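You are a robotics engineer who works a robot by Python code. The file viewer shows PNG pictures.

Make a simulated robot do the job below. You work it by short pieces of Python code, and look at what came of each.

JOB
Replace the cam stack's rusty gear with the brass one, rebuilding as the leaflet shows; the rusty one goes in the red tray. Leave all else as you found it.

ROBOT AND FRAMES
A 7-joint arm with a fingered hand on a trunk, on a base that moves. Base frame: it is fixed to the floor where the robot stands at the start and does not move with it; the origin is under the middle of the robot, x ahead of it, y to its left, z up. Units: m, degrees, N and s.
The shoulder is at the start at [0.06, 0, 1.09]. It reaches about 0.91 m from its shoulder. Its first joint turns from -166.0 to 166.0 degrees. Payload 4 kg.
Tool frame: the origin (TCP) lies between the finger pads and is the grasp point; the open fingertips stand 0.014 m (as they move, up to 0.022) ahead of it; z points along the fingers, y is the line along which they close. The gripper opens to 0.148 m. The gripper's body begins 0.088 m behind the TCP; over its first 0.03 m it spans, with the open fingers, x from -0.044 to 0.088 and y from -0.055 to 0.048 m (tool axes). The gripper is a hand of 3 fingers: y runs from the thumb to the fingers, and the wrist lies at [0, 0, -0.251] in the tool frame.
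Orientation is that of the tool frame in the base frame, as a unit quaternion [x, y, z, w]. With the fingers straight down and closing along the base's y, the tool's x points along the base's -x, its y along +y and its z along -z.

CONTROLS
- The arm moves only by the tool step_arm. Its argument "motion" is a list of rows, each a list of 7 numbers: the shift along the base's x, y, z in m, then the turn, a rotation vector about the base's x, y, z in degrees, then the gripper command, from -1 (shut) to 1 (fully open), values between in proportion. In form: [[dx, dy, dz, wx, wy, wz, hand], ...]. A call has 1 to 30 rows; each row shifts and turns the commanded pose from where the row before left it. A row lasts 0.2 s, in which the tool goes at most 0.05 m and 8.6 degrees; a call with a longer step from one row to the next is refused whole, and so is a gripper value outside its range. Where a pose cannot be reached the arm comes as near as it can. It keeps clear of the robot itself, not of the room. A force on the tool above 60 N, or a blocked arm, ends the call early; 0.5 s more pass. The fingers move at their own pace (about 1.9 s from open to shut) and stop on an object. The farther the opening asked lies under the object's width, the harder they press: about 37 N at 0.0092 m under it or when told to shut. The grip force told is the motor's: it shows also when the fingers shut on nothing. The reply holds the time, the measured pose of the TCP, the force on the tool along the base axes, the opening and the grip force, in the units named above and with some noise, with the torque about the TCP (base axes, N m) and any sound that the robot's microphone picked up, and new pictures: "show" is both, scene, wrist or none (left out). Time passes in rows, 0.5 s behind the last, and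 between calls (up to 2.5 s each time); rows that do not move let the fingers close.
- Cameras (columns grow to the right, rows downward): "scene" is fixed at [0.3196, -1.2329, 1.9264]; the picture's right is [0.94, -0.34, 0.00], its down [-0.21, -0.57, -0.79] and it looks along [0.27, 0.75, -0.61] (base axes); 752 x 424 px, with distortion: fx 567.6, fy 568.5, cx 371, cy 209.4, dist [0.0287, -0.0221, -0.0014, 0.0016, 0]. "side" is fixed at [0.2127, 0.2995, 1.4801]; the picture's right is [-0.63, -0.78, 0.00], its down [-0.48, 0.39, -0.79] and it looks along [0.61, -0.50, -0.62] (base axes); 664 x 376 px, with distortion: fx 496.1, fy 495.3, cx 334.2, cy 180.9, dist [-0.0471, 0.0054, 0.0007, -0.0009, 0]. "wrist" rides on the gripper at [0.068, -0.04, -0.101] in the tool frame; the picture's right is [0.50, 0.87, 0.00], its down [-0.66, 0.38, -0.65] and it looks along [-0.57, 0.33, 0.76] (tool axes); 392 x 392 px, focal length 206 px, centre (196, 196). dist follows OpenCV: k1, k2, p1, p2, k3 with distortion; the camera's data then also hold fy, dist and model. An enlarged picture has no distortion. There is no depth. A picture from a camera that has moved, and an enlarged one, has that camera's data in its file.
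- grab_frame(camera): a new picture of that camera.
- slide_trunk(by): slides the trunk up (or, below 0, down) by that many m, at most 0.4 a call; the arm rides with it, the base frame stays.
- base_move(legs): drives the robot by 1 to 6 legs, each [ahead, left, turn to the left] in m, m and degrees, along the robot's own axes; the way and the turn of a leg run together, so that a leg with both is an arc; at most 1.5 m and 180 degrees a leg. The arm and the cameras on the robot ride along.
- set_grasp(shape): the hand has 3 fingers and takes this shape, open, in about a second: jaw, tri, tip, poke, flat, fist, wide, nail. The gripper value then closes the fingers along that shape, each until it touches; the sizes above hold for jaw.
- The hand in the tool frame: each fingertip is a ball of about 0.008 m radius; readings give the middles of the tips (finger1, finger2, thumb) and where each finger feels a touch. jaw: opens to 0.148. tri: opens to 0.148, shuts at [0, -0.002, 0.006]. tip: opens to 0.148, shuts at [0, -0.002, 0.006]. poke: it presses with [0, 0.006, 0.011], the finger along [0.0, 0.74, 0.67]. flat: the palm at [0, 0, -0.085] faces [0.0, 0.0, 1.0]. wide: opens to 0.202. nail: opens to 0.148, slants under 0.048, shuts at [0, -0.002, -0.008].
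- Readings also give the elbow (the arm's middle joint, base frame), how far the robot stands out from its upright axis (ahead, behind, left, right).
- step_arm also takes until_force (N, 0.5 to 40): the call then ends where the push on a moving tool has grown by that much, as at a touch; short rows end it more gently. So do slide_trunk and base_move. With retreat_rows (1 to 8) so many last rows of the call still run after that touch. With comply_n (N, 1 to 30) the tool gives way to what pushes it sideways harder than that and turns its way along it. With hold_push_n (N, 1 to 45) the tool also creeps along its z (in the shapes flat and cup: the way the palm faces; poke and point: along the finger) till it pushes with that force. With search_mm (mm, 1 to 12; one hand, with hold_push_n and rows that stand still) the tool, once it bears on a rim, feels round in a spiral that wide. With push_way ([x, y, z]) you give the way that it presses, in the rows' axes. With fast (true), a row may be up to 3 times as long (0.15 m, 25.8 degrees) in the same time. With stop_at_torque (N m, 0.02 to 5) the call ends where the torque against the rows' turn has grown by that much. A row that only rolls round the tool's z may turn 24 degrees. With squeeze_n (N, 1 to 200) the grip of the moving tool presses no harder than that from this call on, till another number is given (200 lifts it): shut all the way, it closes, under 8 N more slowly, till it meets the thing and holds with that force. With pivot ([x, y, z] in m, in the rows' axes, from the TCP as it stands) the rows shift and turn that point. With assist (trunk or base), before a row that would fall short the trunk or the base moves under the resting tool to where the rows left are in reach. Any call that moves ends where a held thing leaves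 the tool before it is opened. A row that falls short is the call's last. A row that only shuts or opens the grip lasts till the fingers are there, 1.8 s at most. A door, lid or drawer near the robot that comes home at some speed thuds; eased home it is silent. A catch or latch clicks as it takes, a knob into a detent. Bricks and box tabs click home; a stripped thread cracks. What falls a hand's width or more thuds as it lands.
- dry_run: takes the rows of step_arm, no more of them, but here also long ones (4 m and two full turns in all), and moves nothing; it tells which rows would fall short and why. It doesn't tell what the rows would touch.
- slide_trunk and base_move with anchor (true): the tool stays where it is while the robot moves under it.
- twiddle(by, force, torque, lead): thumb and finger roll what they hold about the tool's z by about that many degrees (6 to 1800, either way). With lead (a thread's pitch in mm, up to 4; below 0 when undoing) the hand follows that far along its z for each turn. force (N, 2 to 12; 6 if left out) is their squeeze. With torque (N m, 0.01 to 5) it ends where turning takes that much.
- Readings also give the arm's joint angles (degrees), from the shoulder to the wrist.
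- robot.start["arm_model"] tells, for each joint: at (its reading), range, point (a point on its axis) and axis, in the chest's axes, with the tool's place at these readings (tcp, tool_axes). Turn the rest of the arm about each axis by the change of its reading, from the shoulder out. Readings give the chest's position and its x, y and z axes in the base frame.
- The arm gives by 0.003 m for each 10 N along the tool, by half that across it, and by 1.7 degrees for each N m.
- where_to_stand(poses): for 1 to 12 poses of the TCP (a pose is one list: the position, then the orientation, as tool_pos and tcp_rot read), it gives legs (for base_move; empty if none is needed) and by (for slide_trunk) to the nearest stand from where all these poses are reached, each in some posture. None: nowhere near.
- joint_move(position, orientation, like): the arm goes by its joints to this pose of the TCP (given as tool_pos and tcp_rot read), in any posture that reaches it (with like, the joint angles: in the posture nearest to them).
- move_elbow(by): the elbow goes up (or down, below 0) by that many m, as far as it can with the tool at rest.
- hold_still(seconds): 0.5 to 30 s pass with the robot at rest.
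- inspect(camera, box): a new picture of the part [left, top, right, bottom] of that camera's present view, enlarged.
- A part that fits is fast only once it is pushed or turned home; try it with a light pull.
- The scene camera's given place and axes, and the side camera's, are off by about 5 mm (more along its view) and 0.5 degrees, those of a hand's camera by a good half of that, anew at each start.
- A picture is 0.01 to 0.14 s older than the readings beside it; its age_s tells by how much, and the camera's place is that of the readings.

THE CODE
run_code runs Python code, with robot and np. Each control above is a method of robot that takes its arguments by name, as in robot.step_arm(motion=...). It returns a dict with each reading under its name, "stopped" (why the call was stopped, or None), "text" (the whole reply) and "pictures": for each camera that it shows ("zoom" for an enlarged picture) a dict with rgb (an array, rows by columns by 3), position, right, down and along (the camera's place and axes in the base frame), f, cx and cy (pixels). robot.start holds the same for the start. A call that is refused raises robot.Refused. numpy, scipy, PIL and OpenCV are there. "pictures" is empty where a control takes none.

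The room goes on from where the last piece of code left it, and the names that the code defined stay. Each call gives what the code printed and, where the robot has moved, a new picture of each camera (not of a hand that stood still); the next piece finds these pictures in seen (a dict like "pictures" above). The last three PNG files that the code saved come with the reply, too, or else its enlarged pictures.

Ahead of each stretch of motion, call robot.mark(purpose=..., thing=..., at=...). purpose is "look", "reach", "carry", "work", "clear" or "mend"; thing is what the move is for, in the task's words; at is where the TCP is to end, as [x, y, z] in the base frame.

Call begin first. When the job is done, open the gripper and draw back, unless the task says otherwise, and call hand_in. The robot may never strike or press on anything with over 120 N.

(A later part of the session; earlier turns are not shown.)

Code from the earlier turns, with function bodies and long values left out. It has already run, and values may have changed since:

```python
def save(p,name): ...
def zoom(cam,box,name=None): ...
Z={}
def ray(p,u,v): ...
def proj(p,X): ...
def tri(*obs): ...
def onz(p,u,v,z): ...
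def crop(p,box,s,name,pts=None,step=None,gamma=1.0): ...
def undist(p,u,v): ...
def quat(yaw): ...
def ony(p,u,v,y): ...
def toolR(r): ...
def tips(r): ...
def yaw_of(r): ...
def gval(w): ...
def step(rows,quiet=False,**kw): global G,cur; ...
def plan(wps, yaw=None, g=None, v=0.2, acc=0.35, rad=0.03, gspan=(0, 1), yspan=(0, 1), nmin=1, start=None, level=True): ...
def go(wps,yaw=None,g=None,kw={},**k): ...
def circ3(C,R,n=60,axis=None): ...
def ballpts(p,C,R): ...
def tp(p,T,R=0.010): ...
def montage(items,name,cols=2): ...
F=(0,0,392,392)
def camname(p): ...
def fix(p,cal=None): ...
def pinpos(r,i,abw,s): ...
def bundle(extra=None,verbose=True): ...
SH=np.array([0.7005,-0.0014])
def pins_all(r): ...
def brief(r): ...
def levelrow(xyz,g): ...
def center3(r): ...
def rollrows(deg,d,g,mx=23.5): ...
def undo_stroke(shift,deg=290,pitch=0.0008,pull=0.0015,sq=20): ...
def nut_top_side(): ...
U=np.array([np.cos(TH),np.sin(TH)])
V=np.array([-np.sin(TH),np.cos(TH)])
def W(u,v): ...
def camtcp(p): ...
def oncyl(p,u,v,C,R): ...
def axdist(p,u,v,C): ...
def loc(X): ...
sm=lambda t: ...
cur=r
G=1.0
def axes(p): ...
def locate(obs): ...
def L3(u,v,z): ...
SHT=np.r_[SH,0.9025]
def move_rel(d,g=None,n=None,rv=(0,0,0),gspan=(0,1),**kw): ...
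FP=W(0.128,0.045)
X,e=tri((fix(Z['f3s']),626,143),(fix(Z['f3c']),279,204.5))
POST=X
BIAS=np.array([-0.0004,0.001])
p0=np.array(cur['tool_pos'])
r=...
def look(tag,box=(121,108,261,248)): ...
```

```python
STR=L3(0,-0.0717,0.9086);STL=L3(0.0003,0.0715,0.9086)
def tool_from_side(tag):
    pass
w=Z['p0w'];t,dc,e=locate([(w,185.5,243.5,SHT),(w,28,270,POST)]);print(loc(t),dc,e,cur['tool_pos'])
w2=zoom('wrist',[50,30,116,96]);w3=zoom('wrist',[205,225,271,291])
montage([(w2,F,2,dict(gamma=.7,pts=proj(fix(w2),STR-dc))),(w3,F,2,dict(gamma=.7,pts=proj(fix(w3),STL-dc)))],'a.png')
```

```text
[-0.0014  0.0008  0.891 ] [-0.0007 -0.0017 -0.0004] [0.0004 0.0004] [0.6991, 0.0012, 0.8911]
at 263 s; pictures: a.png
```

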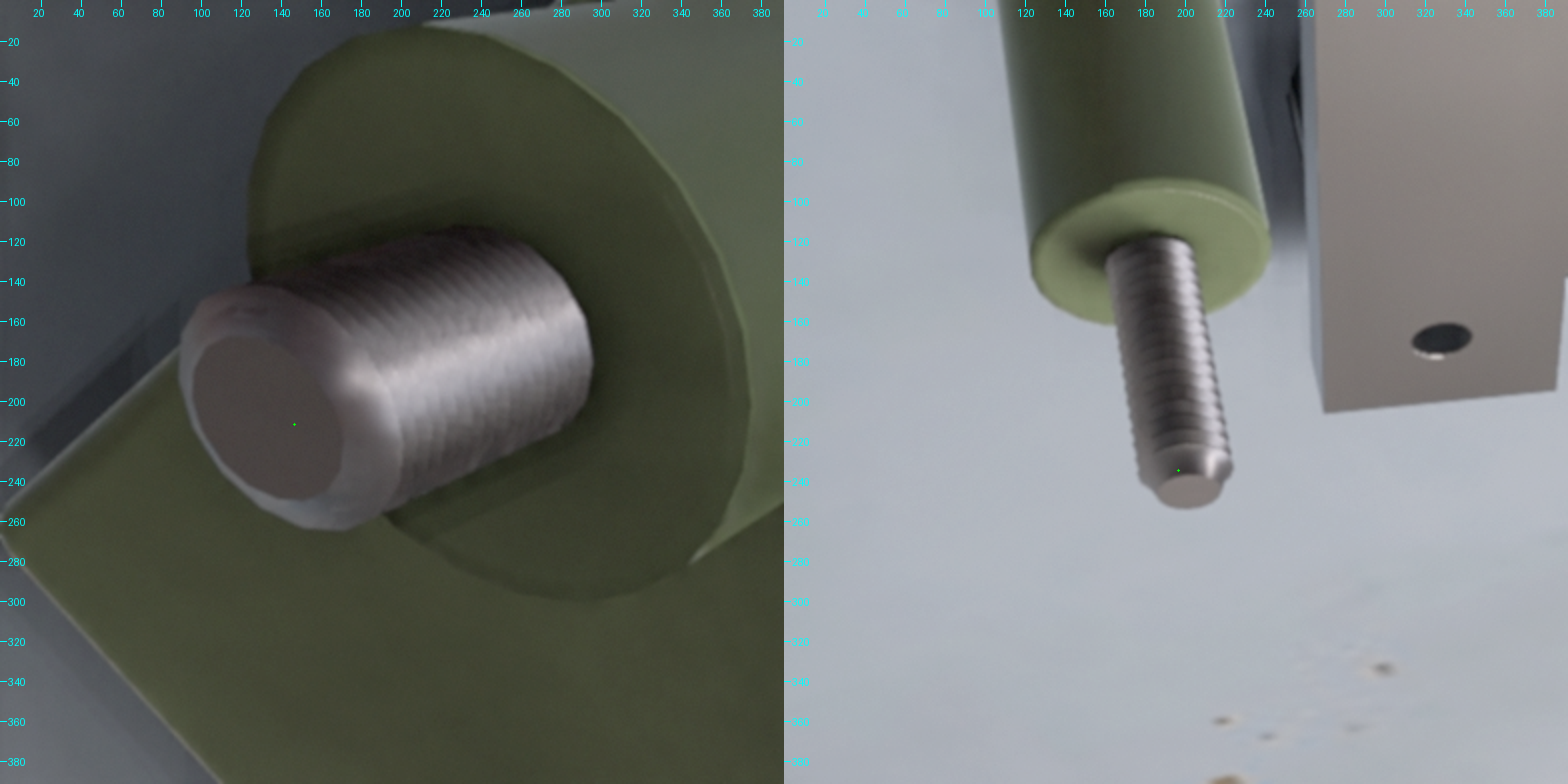

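```python
ps,pc=fix(Z['p0s']),fix(Z['p0c'])
STR,e=tri((ps,501,30.5),(pc,415.5,250.5),(fix(w2) | {'position':fix(w2)['position']+dc},133,208));print(loc(STR),e)
STL,e=tri((ps,109,318.5),(fix(w3) | {'position':fix(w3)['position']+dc},202,245));print(loc(STL),e)
r=step([[*(0.0012*U-0.0007*V),0.001,0,0,0,G],[0,0,0,0,0,0,-1]],squeeze_n=10);print(r['fingertips'])
look('p1');rp1=cur
```

```text
[ 0.0001 -0.0721  0.9092] [0.0003, 0.0002, 0.0001]
[-0.0001  0.0722  0.9095] [0.0002, 0.0002]
t 264.9 pos [0.6999 0.0003 0.892 ] yaw 39.0 tilt [ 0.29 -0.14] F [-1.2, -0.3, -0.9] T [0.03, 0.0, 0.03] w 0.0436 gf 9.5 j7 -82.3 | touch: [[0.0206, 0.0106, 0.0062], [-0.0197, 0.0108, 0.0057], [-0.0004, -0.0251, 0.0052]]
[[0.0239, 0.0137, 0.0054], [-0.024, 0.0137, 0.0057], [0.0006, -0.0299, 0.0052]]
at 265 s; pictures: scene, wrist, side, a.png, b.png, c.png
```

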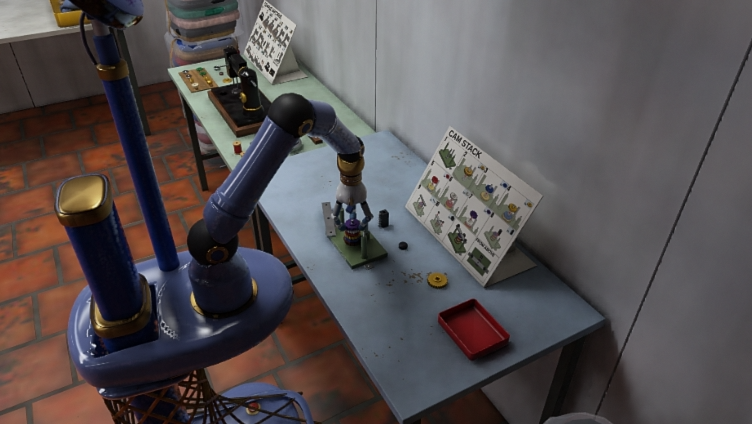

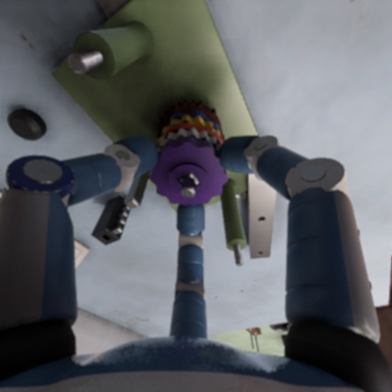

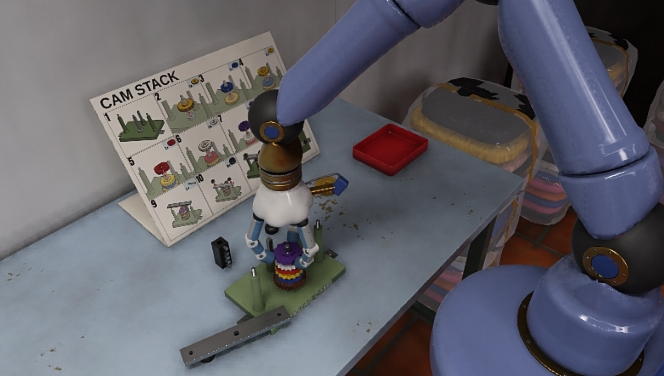

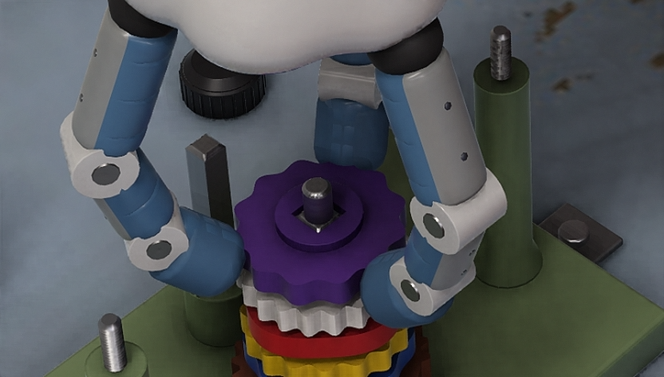

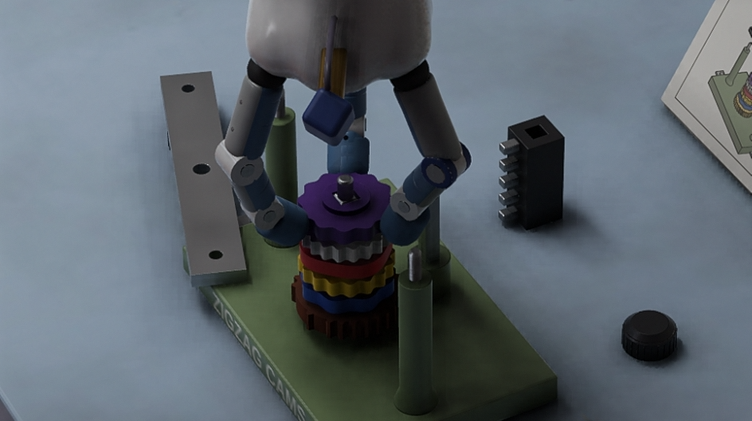

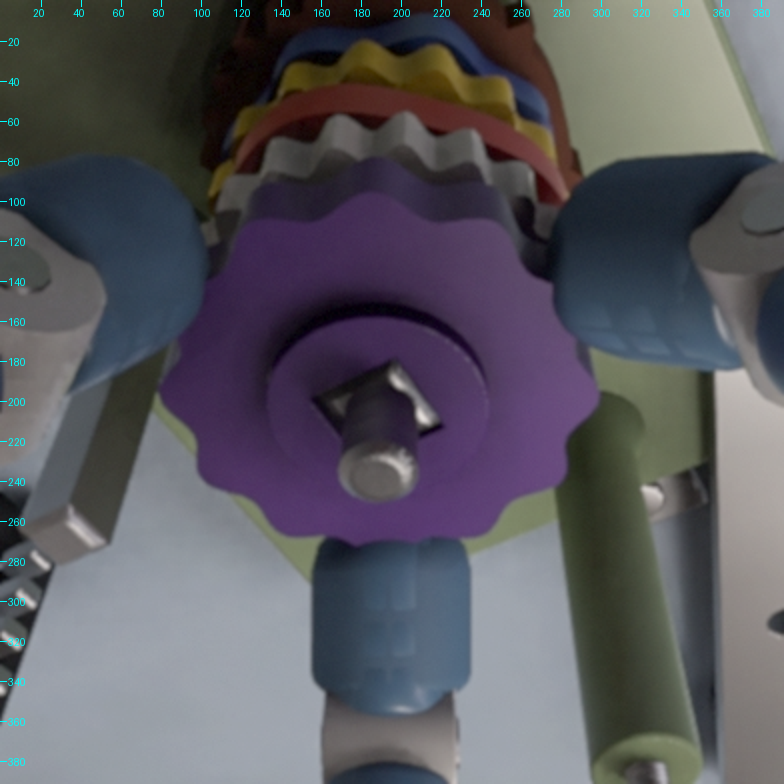

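```python
SPOT=dict(purple=W(0.0,-0.26),white=W(-0.085,-0.22),red=W(0.075,-0.175),yellow=W(-0.01,-0.172),blue=W(-0.095,-0.13))
PUT={}
def carry_out(name,xy,ztouch=0.8145,yaw=39.2):
    robot.mark(purpose="carry",thing=name,at=[*xy,ztouch])
    p0=np.array(cur['tool_pos'])
    r=go([[p0[0],p0[1],0.946],[*xy,0.946],[*xy,ztouch+0.007]],yaw,rad=0.022,v=0.16,acc=0.25)
    if r['stopped'] or r['gripper_force']<3: print('CHECK');return r
    r=step([[0,0,-0.004,0,0,0,-1]]*3,until_force=2.0);print(r['fingertips'])
    PUT[name]=r;return r
r=carry_out('purple cam',SPOT['purple'])
Z['p2w']=zoom('wrist',[121,108,261,248]);crop(Z['p2w'],F,2,'c.png',gamma=.7)
Z['p2s']=zoom('side',[235,225,345,287],'a.png');Z['p2c']=zoom('scene',[295,200,420,270],'b.png')
```

```text
t 269.3 pos [ 0.7424 -0.2588  0.8225] yaw 39.2 tilt [-0.03 -0.25] F [0.1, -1.0, 0.6] T [0.03, -0.01, 0.02] w 0.0435 gf 9.9 j7 -115.3 | touch: [[0.0197, 0.01, 0.0061], [-0.0197, 0.0092, 0.0061], [-0.0001, -0.0254, 0.0044]]
t 270.6 pos [ 0.7433 -0.2592  0.8152] yaw 39.2 tilt [-0.03 -0.25] F [0.0, -0.3, 0.1] T [0.02, 0.02, -0.01] w 0.0447 gf 9.9 j7 -114.8 STOP stopped in row 3: the force on the tool changed by as much as was asked; the commanded pose now lies on the row's line, as far along as the tool got | touch: [[0.0198, 0.0088, 0.0058], [-0.0197, 0.0109, 0.0043], [-0.0007, -0.0259, 0.005]]
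[[0.0241, 0.0131, 0.0049], [-0.0252, 0.0144, 0.005], [-0.0004, -0.0311, 0.0052]]
at 271 s; pictures: scene, wrist, side, c.png, a.png, b.png
```

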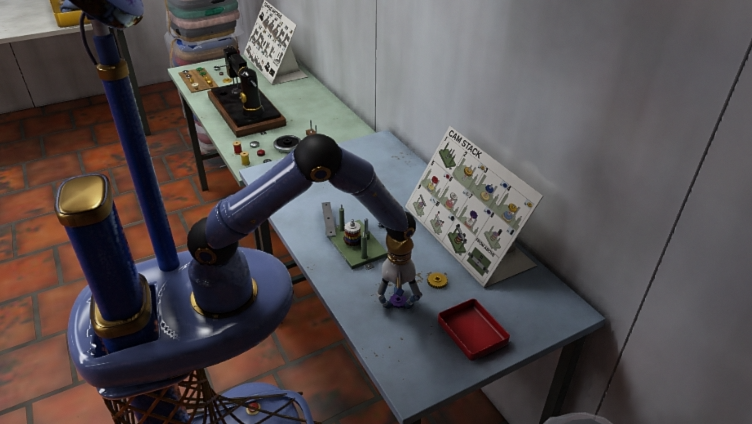

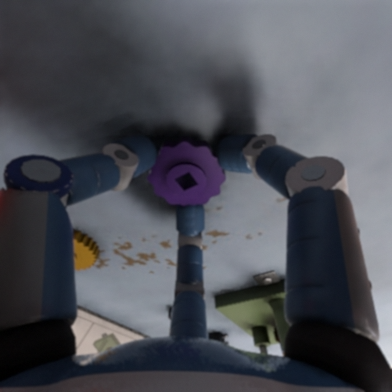

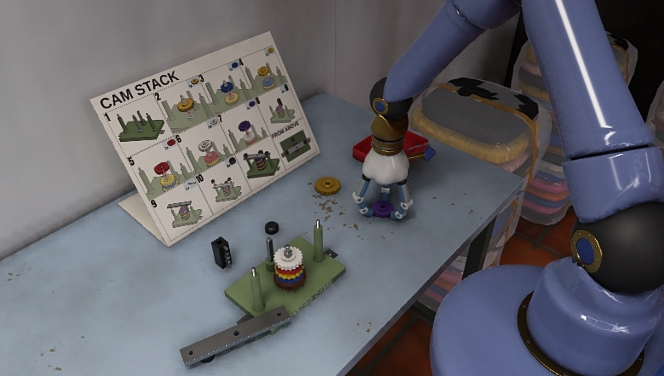

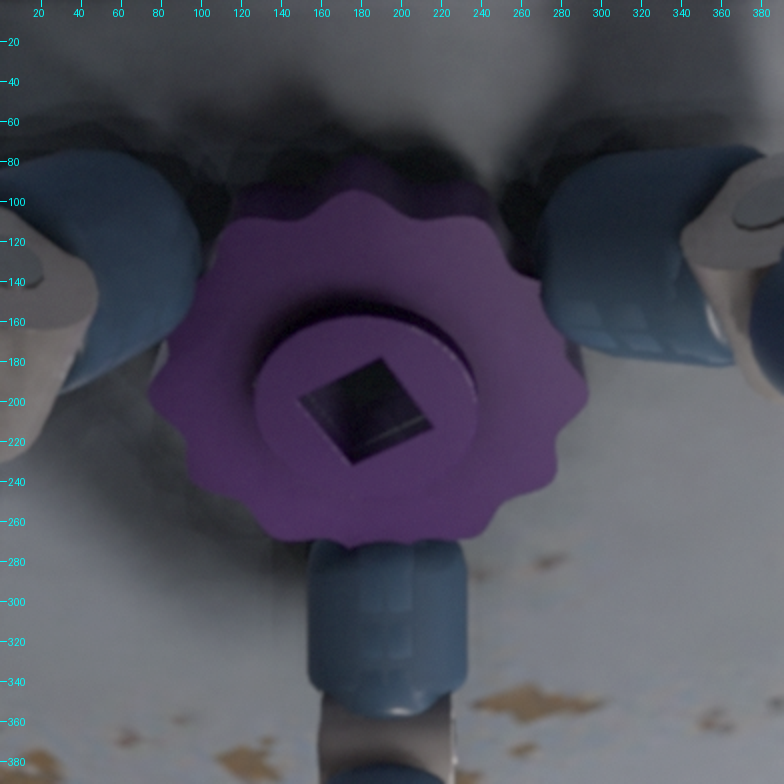

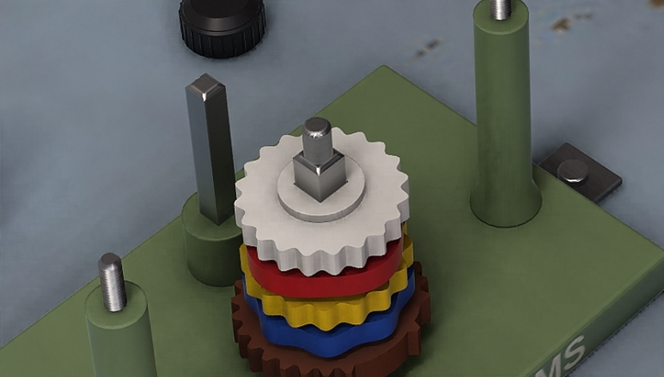

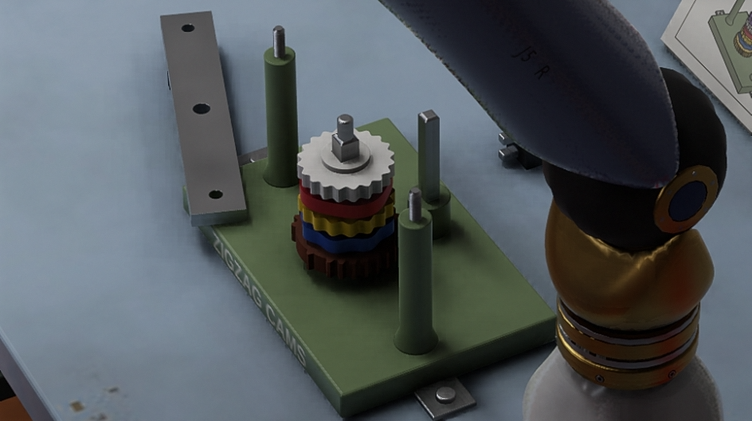

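```python
CMD=np.r_[SPOT['purple']+(W(-0.0002,0.0001)-np.array(rp1['tool_pos'][:2])),0.8148]
CYAW=39.2
_step=step
def step(rows,quiet=False,**kw):
    global CMD
    r=_step(rows,quiet,**kw);d=np.sum([row[:3] for row in rows],0)
    if r['stopped']:
        CMD=np.array([CMD[0]+d[0],CMD[1]+d[1],r['tool_pos'][2]])
        if np.linalg.norm(CMD[:2]-r['tool_pos'][:2])>0.004: CMD=np.array(r['tool_pos']);print('CMD reset')
    else: CMD=CMD+d
    return r
def goc(wps,yaw=None,g=None,kw={},**k):
    # like go, but from the tracked command; turns only about the vertical
    global CYAW
    rows=plan(wps,None,g,start=CMD,**{x:y for x,y in k.items() if x!='yspan'})
    if yaw is not None and abs(yaw-CYAW)>1e-6:
        ys=k.get('yspan',(0,1));need=int(np.ceil(1.5*abs(yaw-CYAW)/8.0/(ys[1]-ys[0])))
        if need>len(rows): rows=plan(wps,None,g,start=CMD,**({x:y for x,y in k.items() if x!='yspan'}|{'nmin':need}))
        n=len(rows);t=np.clip((np.linspace(0,1,n+1)-ys[0])/(ys[1]-ys[0]),0,1);t=t*t*(3-2*t)
        for i in range(n): rows[i][5]=(yaw-CYAW)*(t[i+1]-t[i])
        CYAW=yaw
    return step(rows,**kw)
def release_and_reach(prev,name,z,wopen=0.060,wrel=0.058):
    robot.mark(purpose="clear",thing=prev,at=[CMD[0],CMD[1],0.86])
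    step([[0,0,0,0,0,0,gval(wrel)]],quiet=True)
    robot.mark(purpose="reach",thing=name,at=[*SH,z])
    return goc([[CMD[0],CMD[1],0.94],[*SH,0.94],[*SH,z]],39.2,gval(wopen) if abs(wopen-wrel)>0.003 else None,rad=0.03,gspan=(0.2,0.5))
r=release_and_reach('purple cam','white cam',0.881,0.060,0.060)
look('w0')
w=Z['w0w'];print(proj(fix(w),[SHT,POST]))
```

```text
t 275.7 pos [0.7004 0.0005 0.8793] yaw 39.2 tilt [-0.29 -0.22] F [0.6, 0.4, 0.0] T [-0.01, -0.01, -0.01] w 0.0603 gf 0.1 j7 -82.0
[[195.0876 280.1267]
 [ 22.509  306.3315]]
at 276 s; pictures: scene, wrist, side, a.png, b.png, c.png
```

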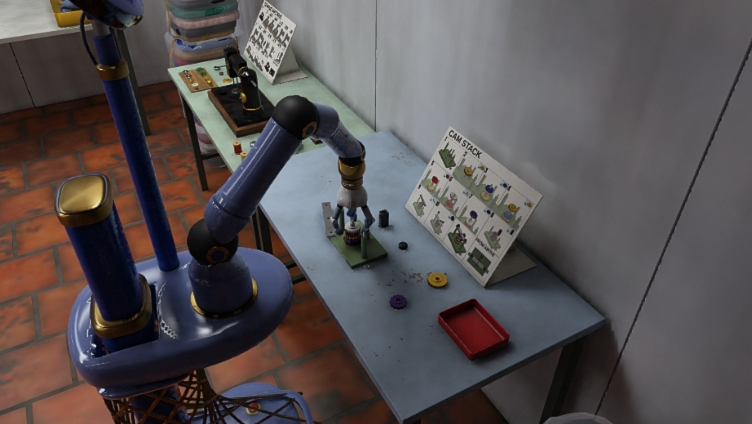

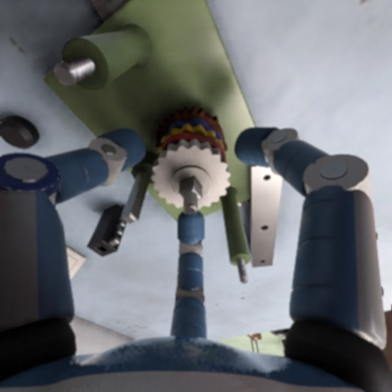

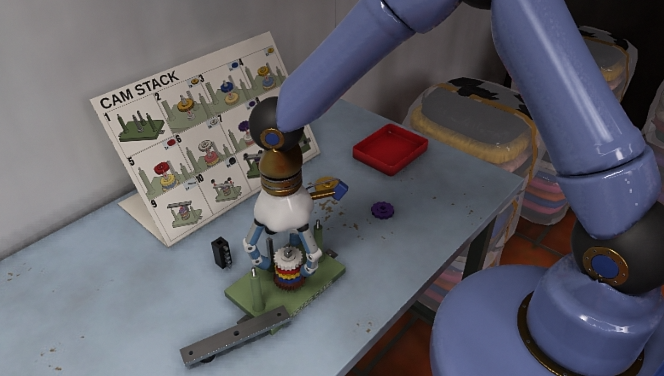

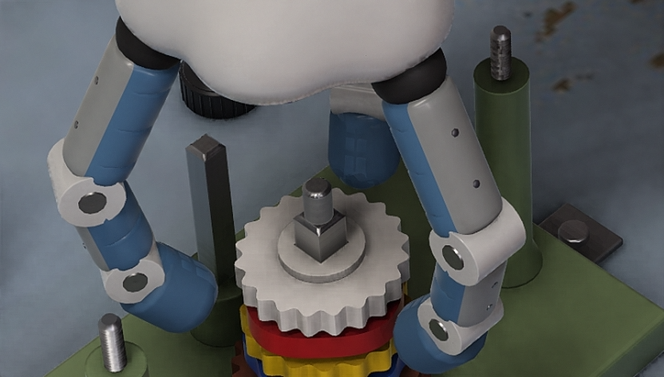

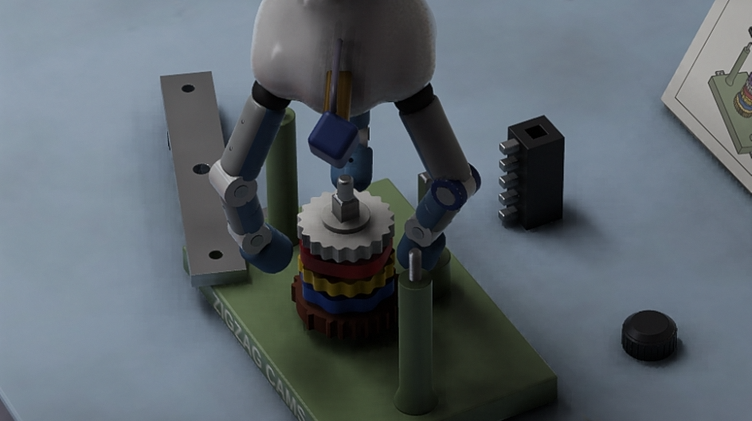

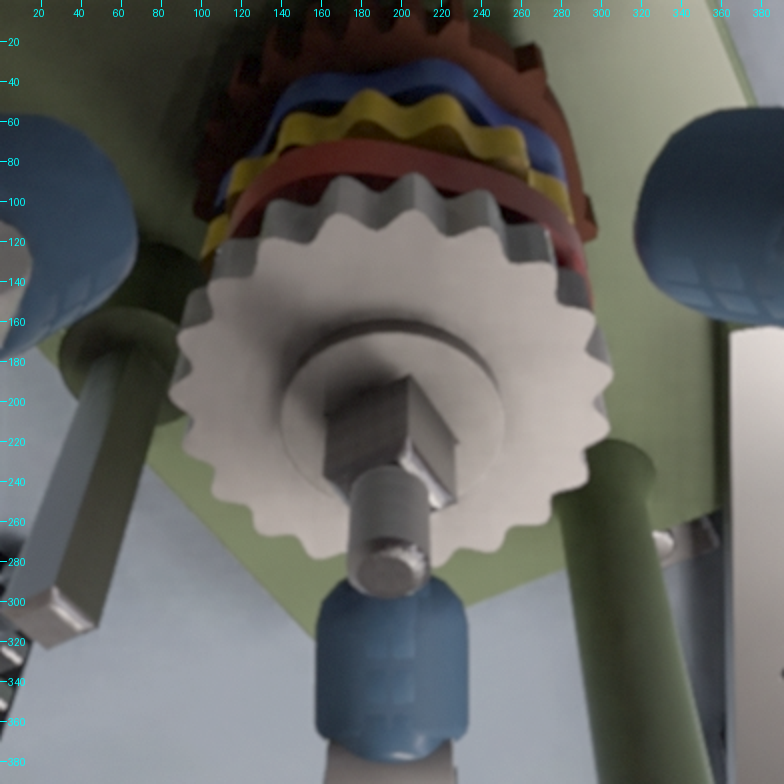

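```python
t,dc,e=locate([(w,193,287,SHT),(w,23,308.5,POST)]);print(loc(t),dc,e,CMD)
d=np.r_[SH,0.881]-t;print(d)
r=step([[*d,0,0,0,G],[0,0,0,0,0,0,-1]],squeeze_n=10);print(r['fingertips']);CMD=np.r_[SH,0.881]
look('w1');
def carry_out(name,xy,ztouch=0.8148):
    global CMD
    robot.mark(purpose="carry",thing=name,at=[*xy,ztouch])
    r=goc([[CMD[0],CMD[1],0.946],[*xy,0.946],[*xy,ztouch+0.007]],None,rad=0.022,v=0.16,acc=0.25)
    if r['stopped'] or r['gripper_force']<3: print('CHECK');return r
    r=step([[0,0,-0.004,0,0,0,-1]]*3,until_force=2.0);print(r['fingertips'])
    if r['stopped']: CMD[2]=ztouch
    PUT[name]=r;return r
def good(r): return all(t is not None and abs(t[2]-f[2])<0.0035 for t,f in zip(r.get('touch',[None]*3),r['fingertips'])) and r['gripper_force']>6
if good(r):
    r=carry_out('white cam',SPOT['white'])
    Z['w2w']=zoom('wrist',[121,108,261,248]);crop(Z['w2w'],F,2,'c.png',gamma=.7)
    Z['w2s']=zoom('side',[235,225,345,287],'a.png');Z['w2c']=zoom('scene',[295,200,420,270],'b.png')
```

```text
[-0.0005 -0.0008  0.8794] [-0.0012 -0.0017  0.0008] [0.0003 0.0003] [ 0.7005 -0.0014  0.881 ]
[0.0004 0.0009 0.0016]
t 277.4 pos [ 0.701  -0.0003  0.881 ] yaw 39.2 tilt [-0.29 -0.22] F [-0.6, -0.3, 0.3] T [0.02, -0.02, 0.01] w 0.0428 gf 9.8 j7 -82.0 | touch: [[0.0205, 0.0117, 0.0063], [-0.0193, 0.0113, 0.0047], [-0.0004, -0.0228, 0.0052]]
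[[0.0246, 0.0153, 0.0057], [-0.0252, 0.015, 0.0052], [0.0006, -0.0279, 0.0053]]
t 281.9 pos [ 0.6523 -0.2304  0.8224] yaw 39.3 tilt [-0.29 -0.22] F [0.4, 0.2, 0.1] T [-0.02, -0.03, -0.02] w 0.0427 gf 10.1 j7 -109.7 | touch: [[0.0201, 0.0121, 0.0055], [-0.0202, 0.0116, 0.0046], [0.0003, -0.0234, 0.0052]]
t 283.2 pos [ 0.6526 -0.2304  0.8149] yaw 39.2 tilt [-0.39 -0.26] F [0.8, -0.8, 1.1] T [-0.01, 0.02, 0.02] w 0.0429 gf 10.4 j7 -108.8 STOP stopped in row 3: the force on the tool changed by as much as was asked; the commanded pose now lies on the row's line, as far along as the tool got | touch: [[0.0214, 0.0124, 0.0067], [-0.0199, 0.0123, 0.0053], [0.0002, -0.0226, 0.0046]]
[[0.025, 0.0142, 0.0067], [-0.0248, 0.0141, 0.0046], [0.0006, -0.0279, 0.0053]]
at 283 s; pictures: scene, wrist, side, c.png, a.png, b.png
```

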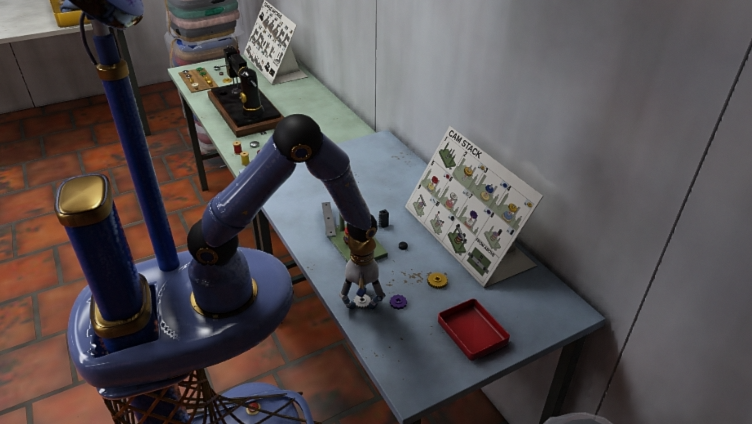

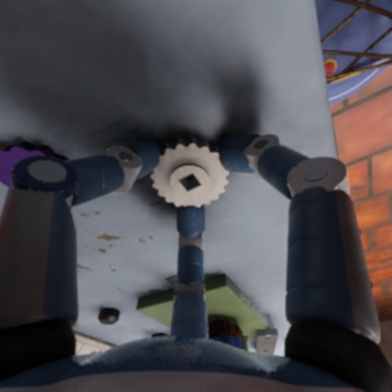

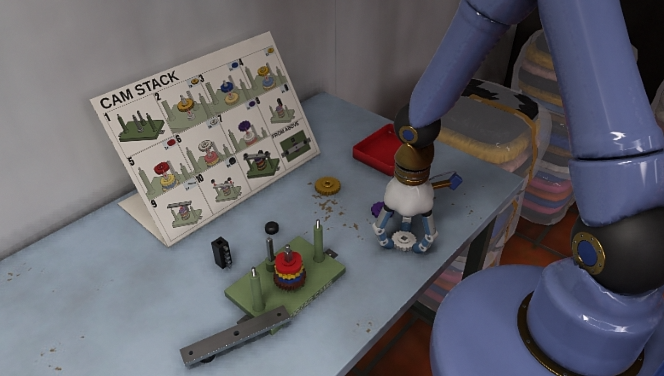

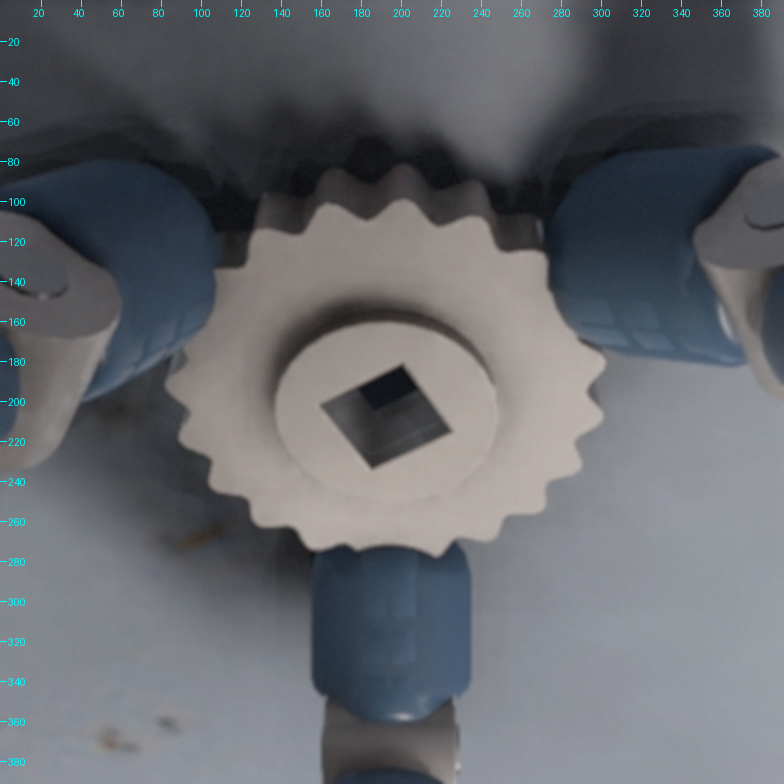

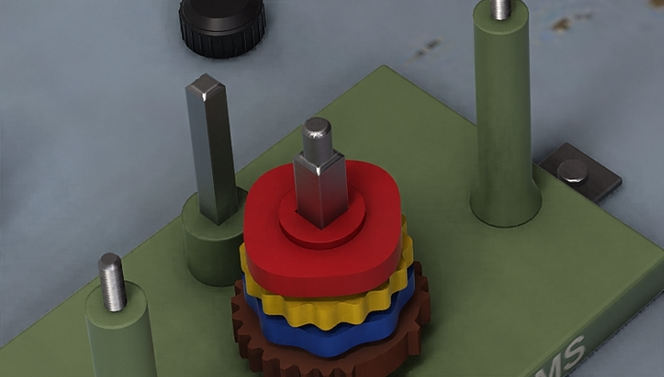

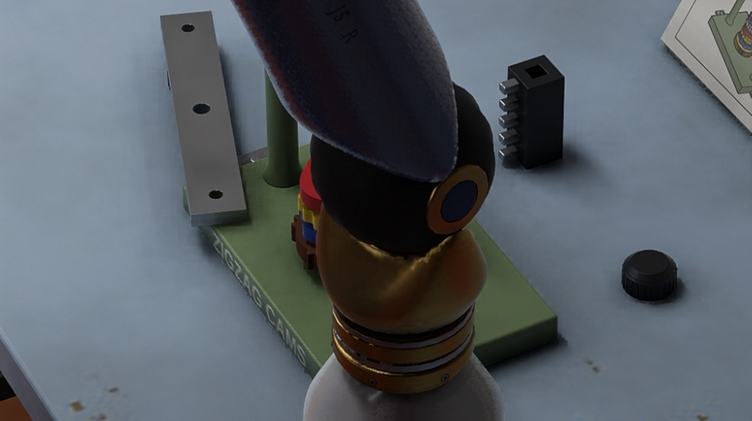

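```python
r=release_and_reach('white cam','red cam',0.8713,0.060,0.060)
look('r0')
w=Z['r0w'];print(proj(fix(w),[SHT,POST]))
```

```text
t 288.4 pos [ 0.7029 -0.0002  0.8698] yaw 39.3 tilt [-0.29 -0.22] F [-0.2, -0.6, 0.8] T [-0.02, 0.01, 0.01] w 0.0606 gf 0.0 j7 -81.1
[[208.3295 320.7565]
 [ 21.5488 339.8976]]
at 288 s; pictures: scene, wrist, side, a.png, b.png, c.png
```

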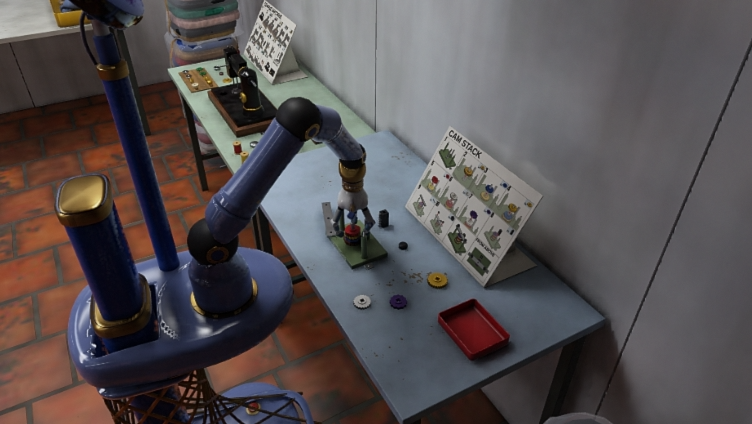

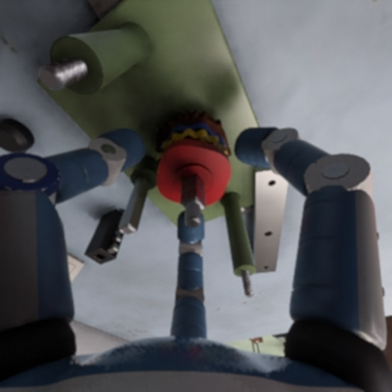

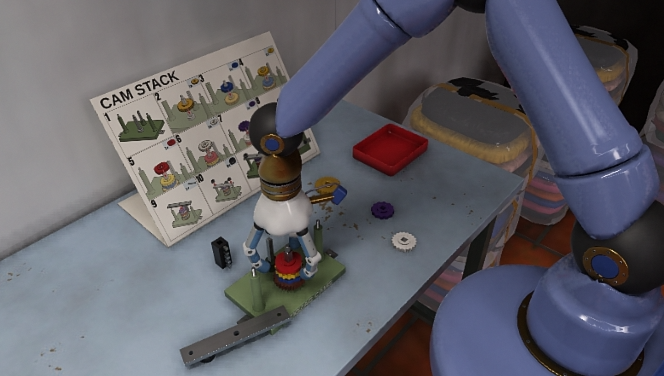

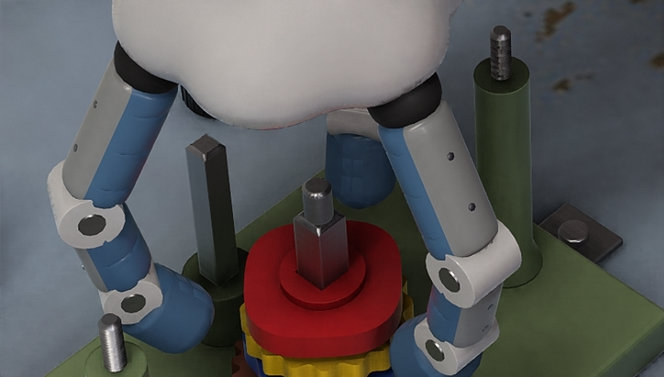

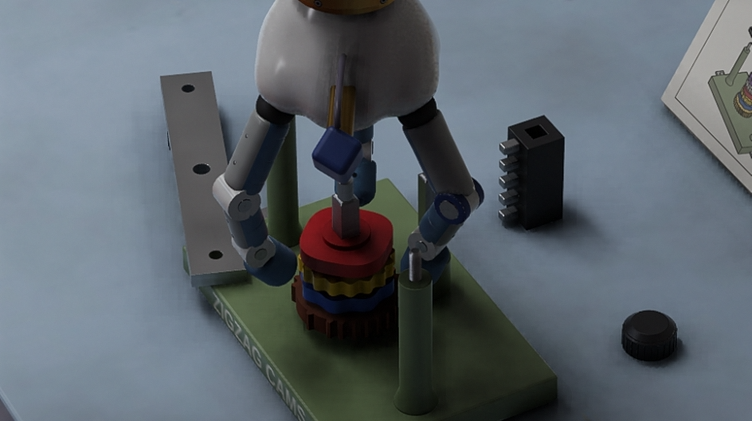

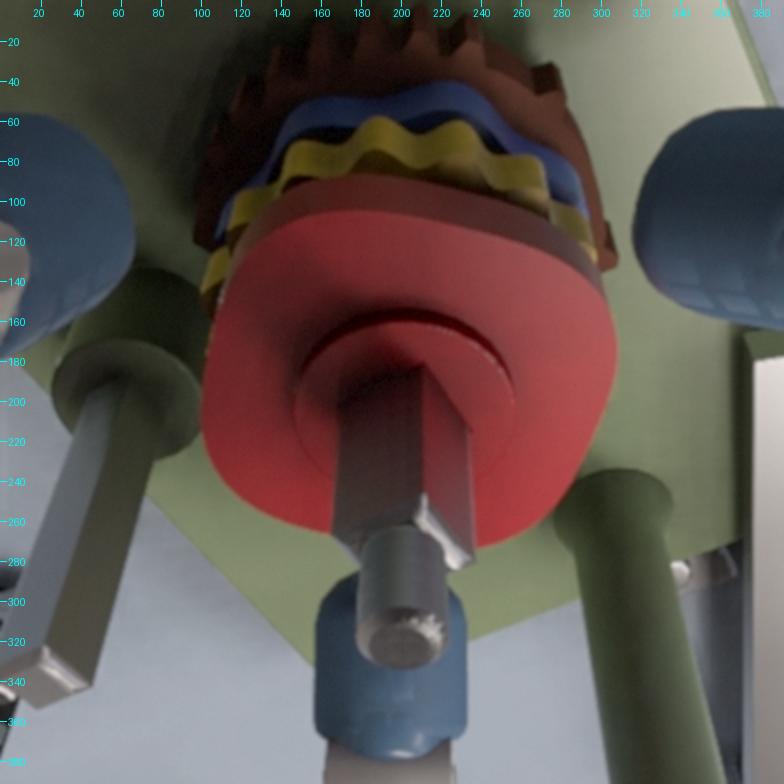

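```python
def trim_close_carry(tag,name,spot,z,a,b,ztouch=0.8148,sq=10):
    global CMD
    w=Z[tag+'0w'];t,dc,e=locate([(w,*a,SHT),(w,*b,POST)]);d=np.r_[SH,z]-t;print(loc(t),dc,e,'trim',d)
    r=step([[*d,0,0,0,G],[0,0,0,0,0,0,-1]],squeeze_n=sq);print(r['fingertips']);CMD=np.r_[SH,z]
    look(tag+'1')
    if good(r) and spot is not None:
        r=carry_out(name,spot,ztouch)
        Z[tag+'2w']=zoom('wrist',[121,108,261,248]);crop(Z[tag+'2w'],F,2,'c.png',gamma=.7)
        Z[tag+'2s']=zoom('side',[235,225,345,287],'a.png');Z[tag+'2c']=zoom('scene',[295,200,420,270],'b.png')
    return r
r=trim_close_carry('r','red cam',SPOT['red'],0.8704,(201,321.5),(19,338.5))
```

```text
[ 0.0013 -0.0008  0.8698] [-0.0018 -0.0011  0.0015] [0.0002 0.0002] trim [-0.0015  0.0006  0.0006]
t 289.9 pos [0.7014 0.0002 0.8707] yaw 39.3 tilt [-0.29 -0.22] F [0.4, 0.8, 0.1] T [-0.04, -0.02, 0.02] w 0.0428 gf 10.4 j7 -80.9 | touch: [[0.0212, 0.0121, 0.0053], [-0.0197, 0.0121, 0.0064], [0.0011, -0.0236, 0.0059]]
[[0.0256, 0.0149, 0.0045], [-0.0243, 0.0142, 0.0066], [-0.0002, -0.0292, 0.0056]]
t 293.9 pos [ 0.8023 -0.1583  0.8228] yaw 39.2 tilt [-0.25 -0.33] F [0.0, -1.0, -1.1] T [0.03, 0.0, 0.01] w 0.0428 gf 9.9 j7 -104.0 | touch: [[0.022, 0.0104, 0.0051], [-0.019, 0.0118, 0.0057], [0.0014, -0.023, 0.0058]]
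t 295.1 pos [ 0.8019 -0.1599  0.8154] yaw 39.2 tilt [-0.29 -0.22] F [0.8, -1.0, 1.3] T [0.01, -0.01, -0.01] w 0.0429 gf 10.3 j7 -103.7 STOP stopped in row 3: the force on the tool changed by as much as was asked; the commanded pose now lies on the row's line, as far along as the tool got | touch: [[0.0215, 0.0112, 0.0051], [-0.0191, 0.0121, 0.0075], [0.0005, -0.0233, 0.0059]]
[[0.0256, 0.0149, 0.0045], [-0.0249, 0.0147, 0.0054], [0.0002, -0.028, 0.0056]]
at 295 s; pictures: scene, wrist, side, c.png, a.png, b.png
```

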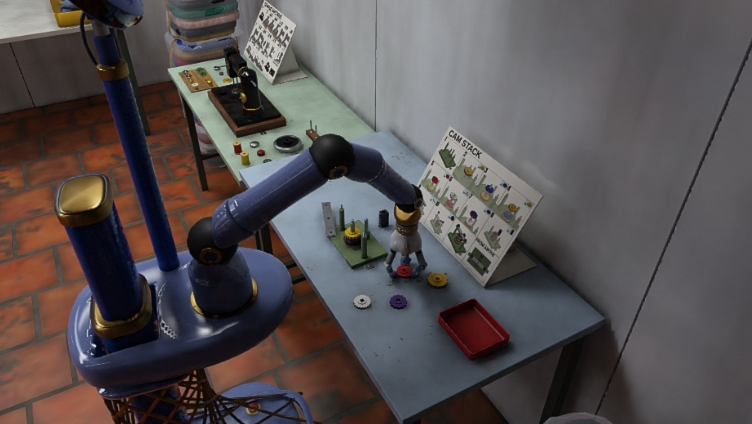

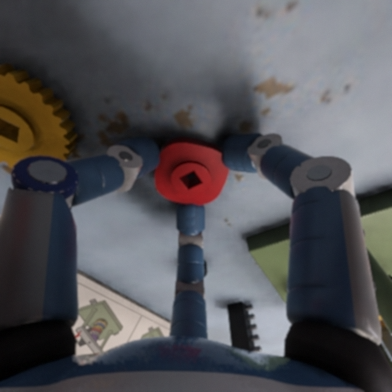

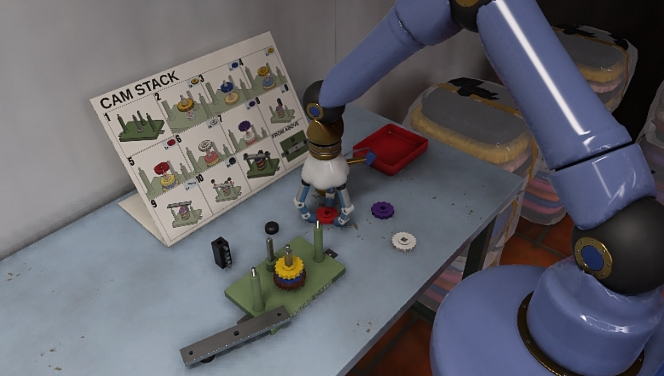

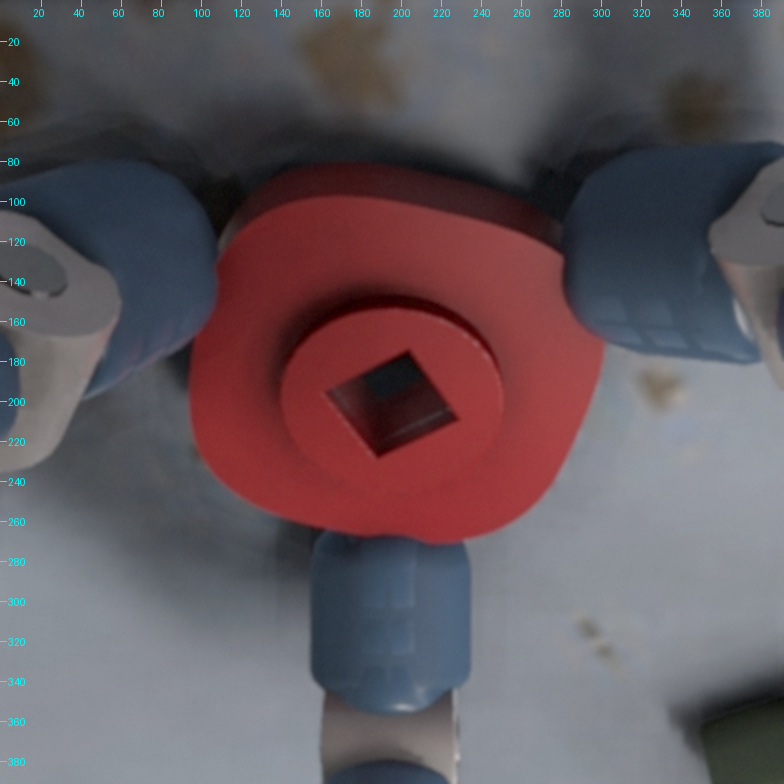

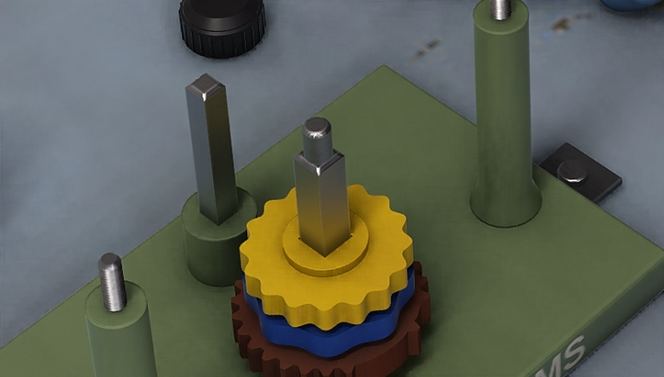

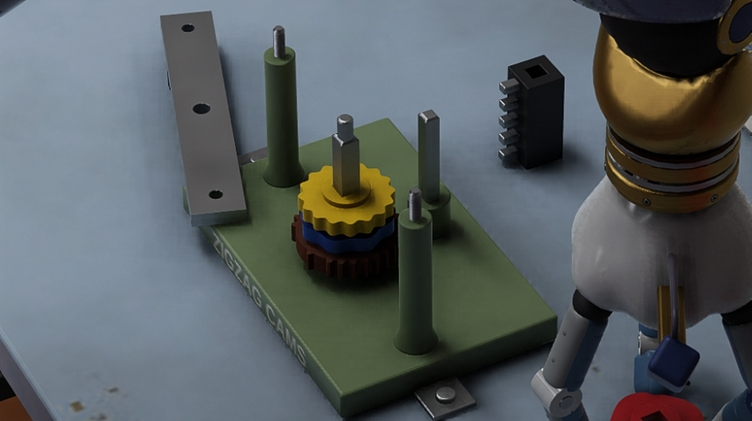

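```python
r=release_and_reach('red cam','yellow cam',0.8602,0.060,0.060)
look('y0',(106,108,276,278))
w=Z['y0w'];print(proj(fix(w),[SHT,POST]))
```

```text
t 299.8 pos [0.6994 0.0008 0.8602] yaw 39.3 tilt [-0.25 -0.33] F [0.1, 0.6, -0.2] T [-0.01, -0.01, -0.02] w 0.06 gf 0.0 j7 -80.1
[[178.6828 301.487 ]
 [ 19.5224 309.7851]]
at 300 s; pictures: scene, wrist, side, a.png, b.png, c.png
```

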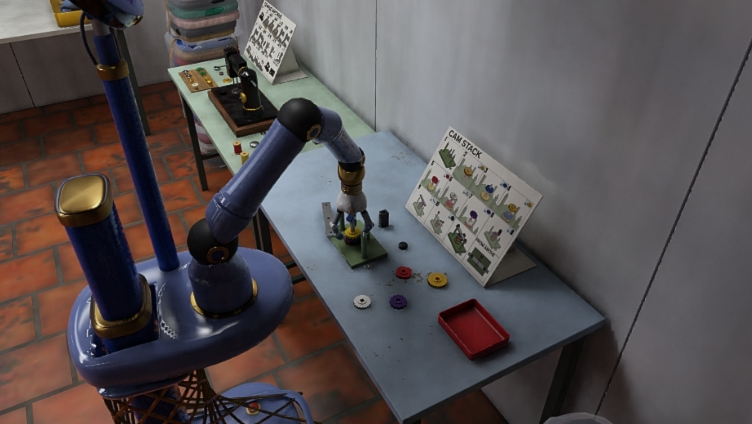

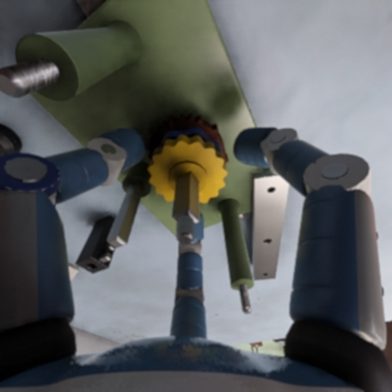

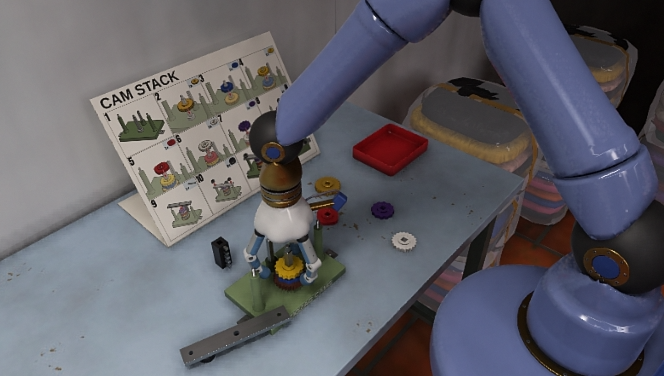

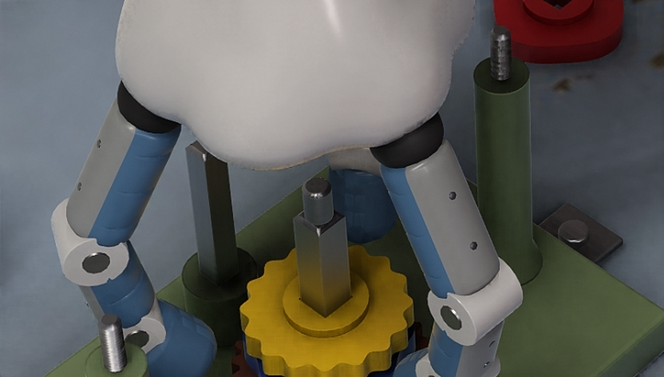

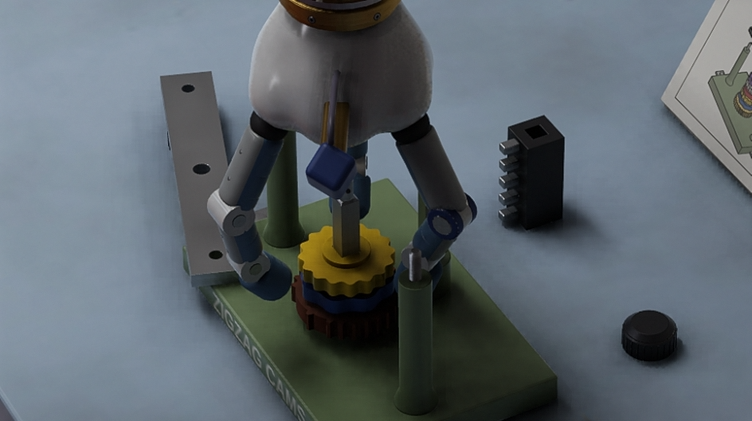

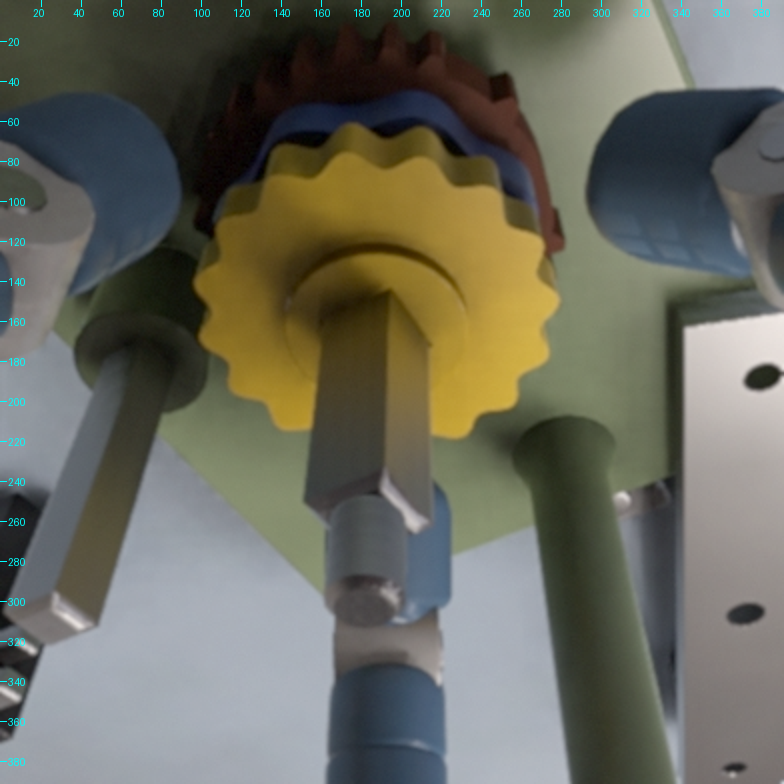

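```python
r=trim_close_carry('y','yellow cam',SPOT['yellow'],0.859,(180.5,302),(24,309))
```

```text
[-0.0013  0.0019  0.8594] [-0.0004 -0.0018  0.0014] [0.0001 0.0001] trim [ 0.0016 -0.0016 -0.0004]
t 301.2 pos [ 0.7016 -0.0021  0.8595] yaw 39.3 tilt [-0.18 -0.18] F [-0.4, 1.1, 0.5] T [0.03, 0.02, -0.01] w 0.0437 gf 10.1 j7 -80.3 | touch: [[0.021, 0.0123, 0.0051], [-0.0193, 0.0112, 0.0051], [0.0012, -0.0217, 0.005]]
[[0.0256, 0.0145, 0.0055], [-0.0255, 0.0144, 0.0046], [-0.0005, -0.0284, 0.0064]]
t 305.1 pos [ 0.7181 -0.1709  0.8243] yaw 39.4 tilt [-0.39 -0.26] F [0.9, -0.2, -0.1] T [0.02, 0.01, 0.02] w 0.0432 gf 10.3 j7 -101.4 | touch: [[0.0211, 0.013, 0.0052], [-0.0192, 0.0118, 0.0056], [0.0009, -0.0219, 0.0055]]
t 306.4 pos [ 0.7198 -0.1721  0.8132] yaw 39.3 tilt [-0.29 -0.22] F [-0.2, -0.4, 1.6] T [0.03, -0.06, 0.03] w 0.0432 gf 9.9 j7 -100.6 STOP stopped in row 3: the force on the tool changed by as much as was asked; the commanded pose now lies on the row's line, as far along as the tool got | touch: [[0.0211, 0.012, 0.0044], [-0.0201, 0.0124, 0.0054], [-0.0007, -0.0232, 0.0052]]
[[0.0256, 0.0145, 0.0055], [-0.0238, 0.0142, 0.0046], [0.0004, -0.0274, 0.0051]]
at 306 s; pictures: scene, wrist, side, c.png, a.png, b.png
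```

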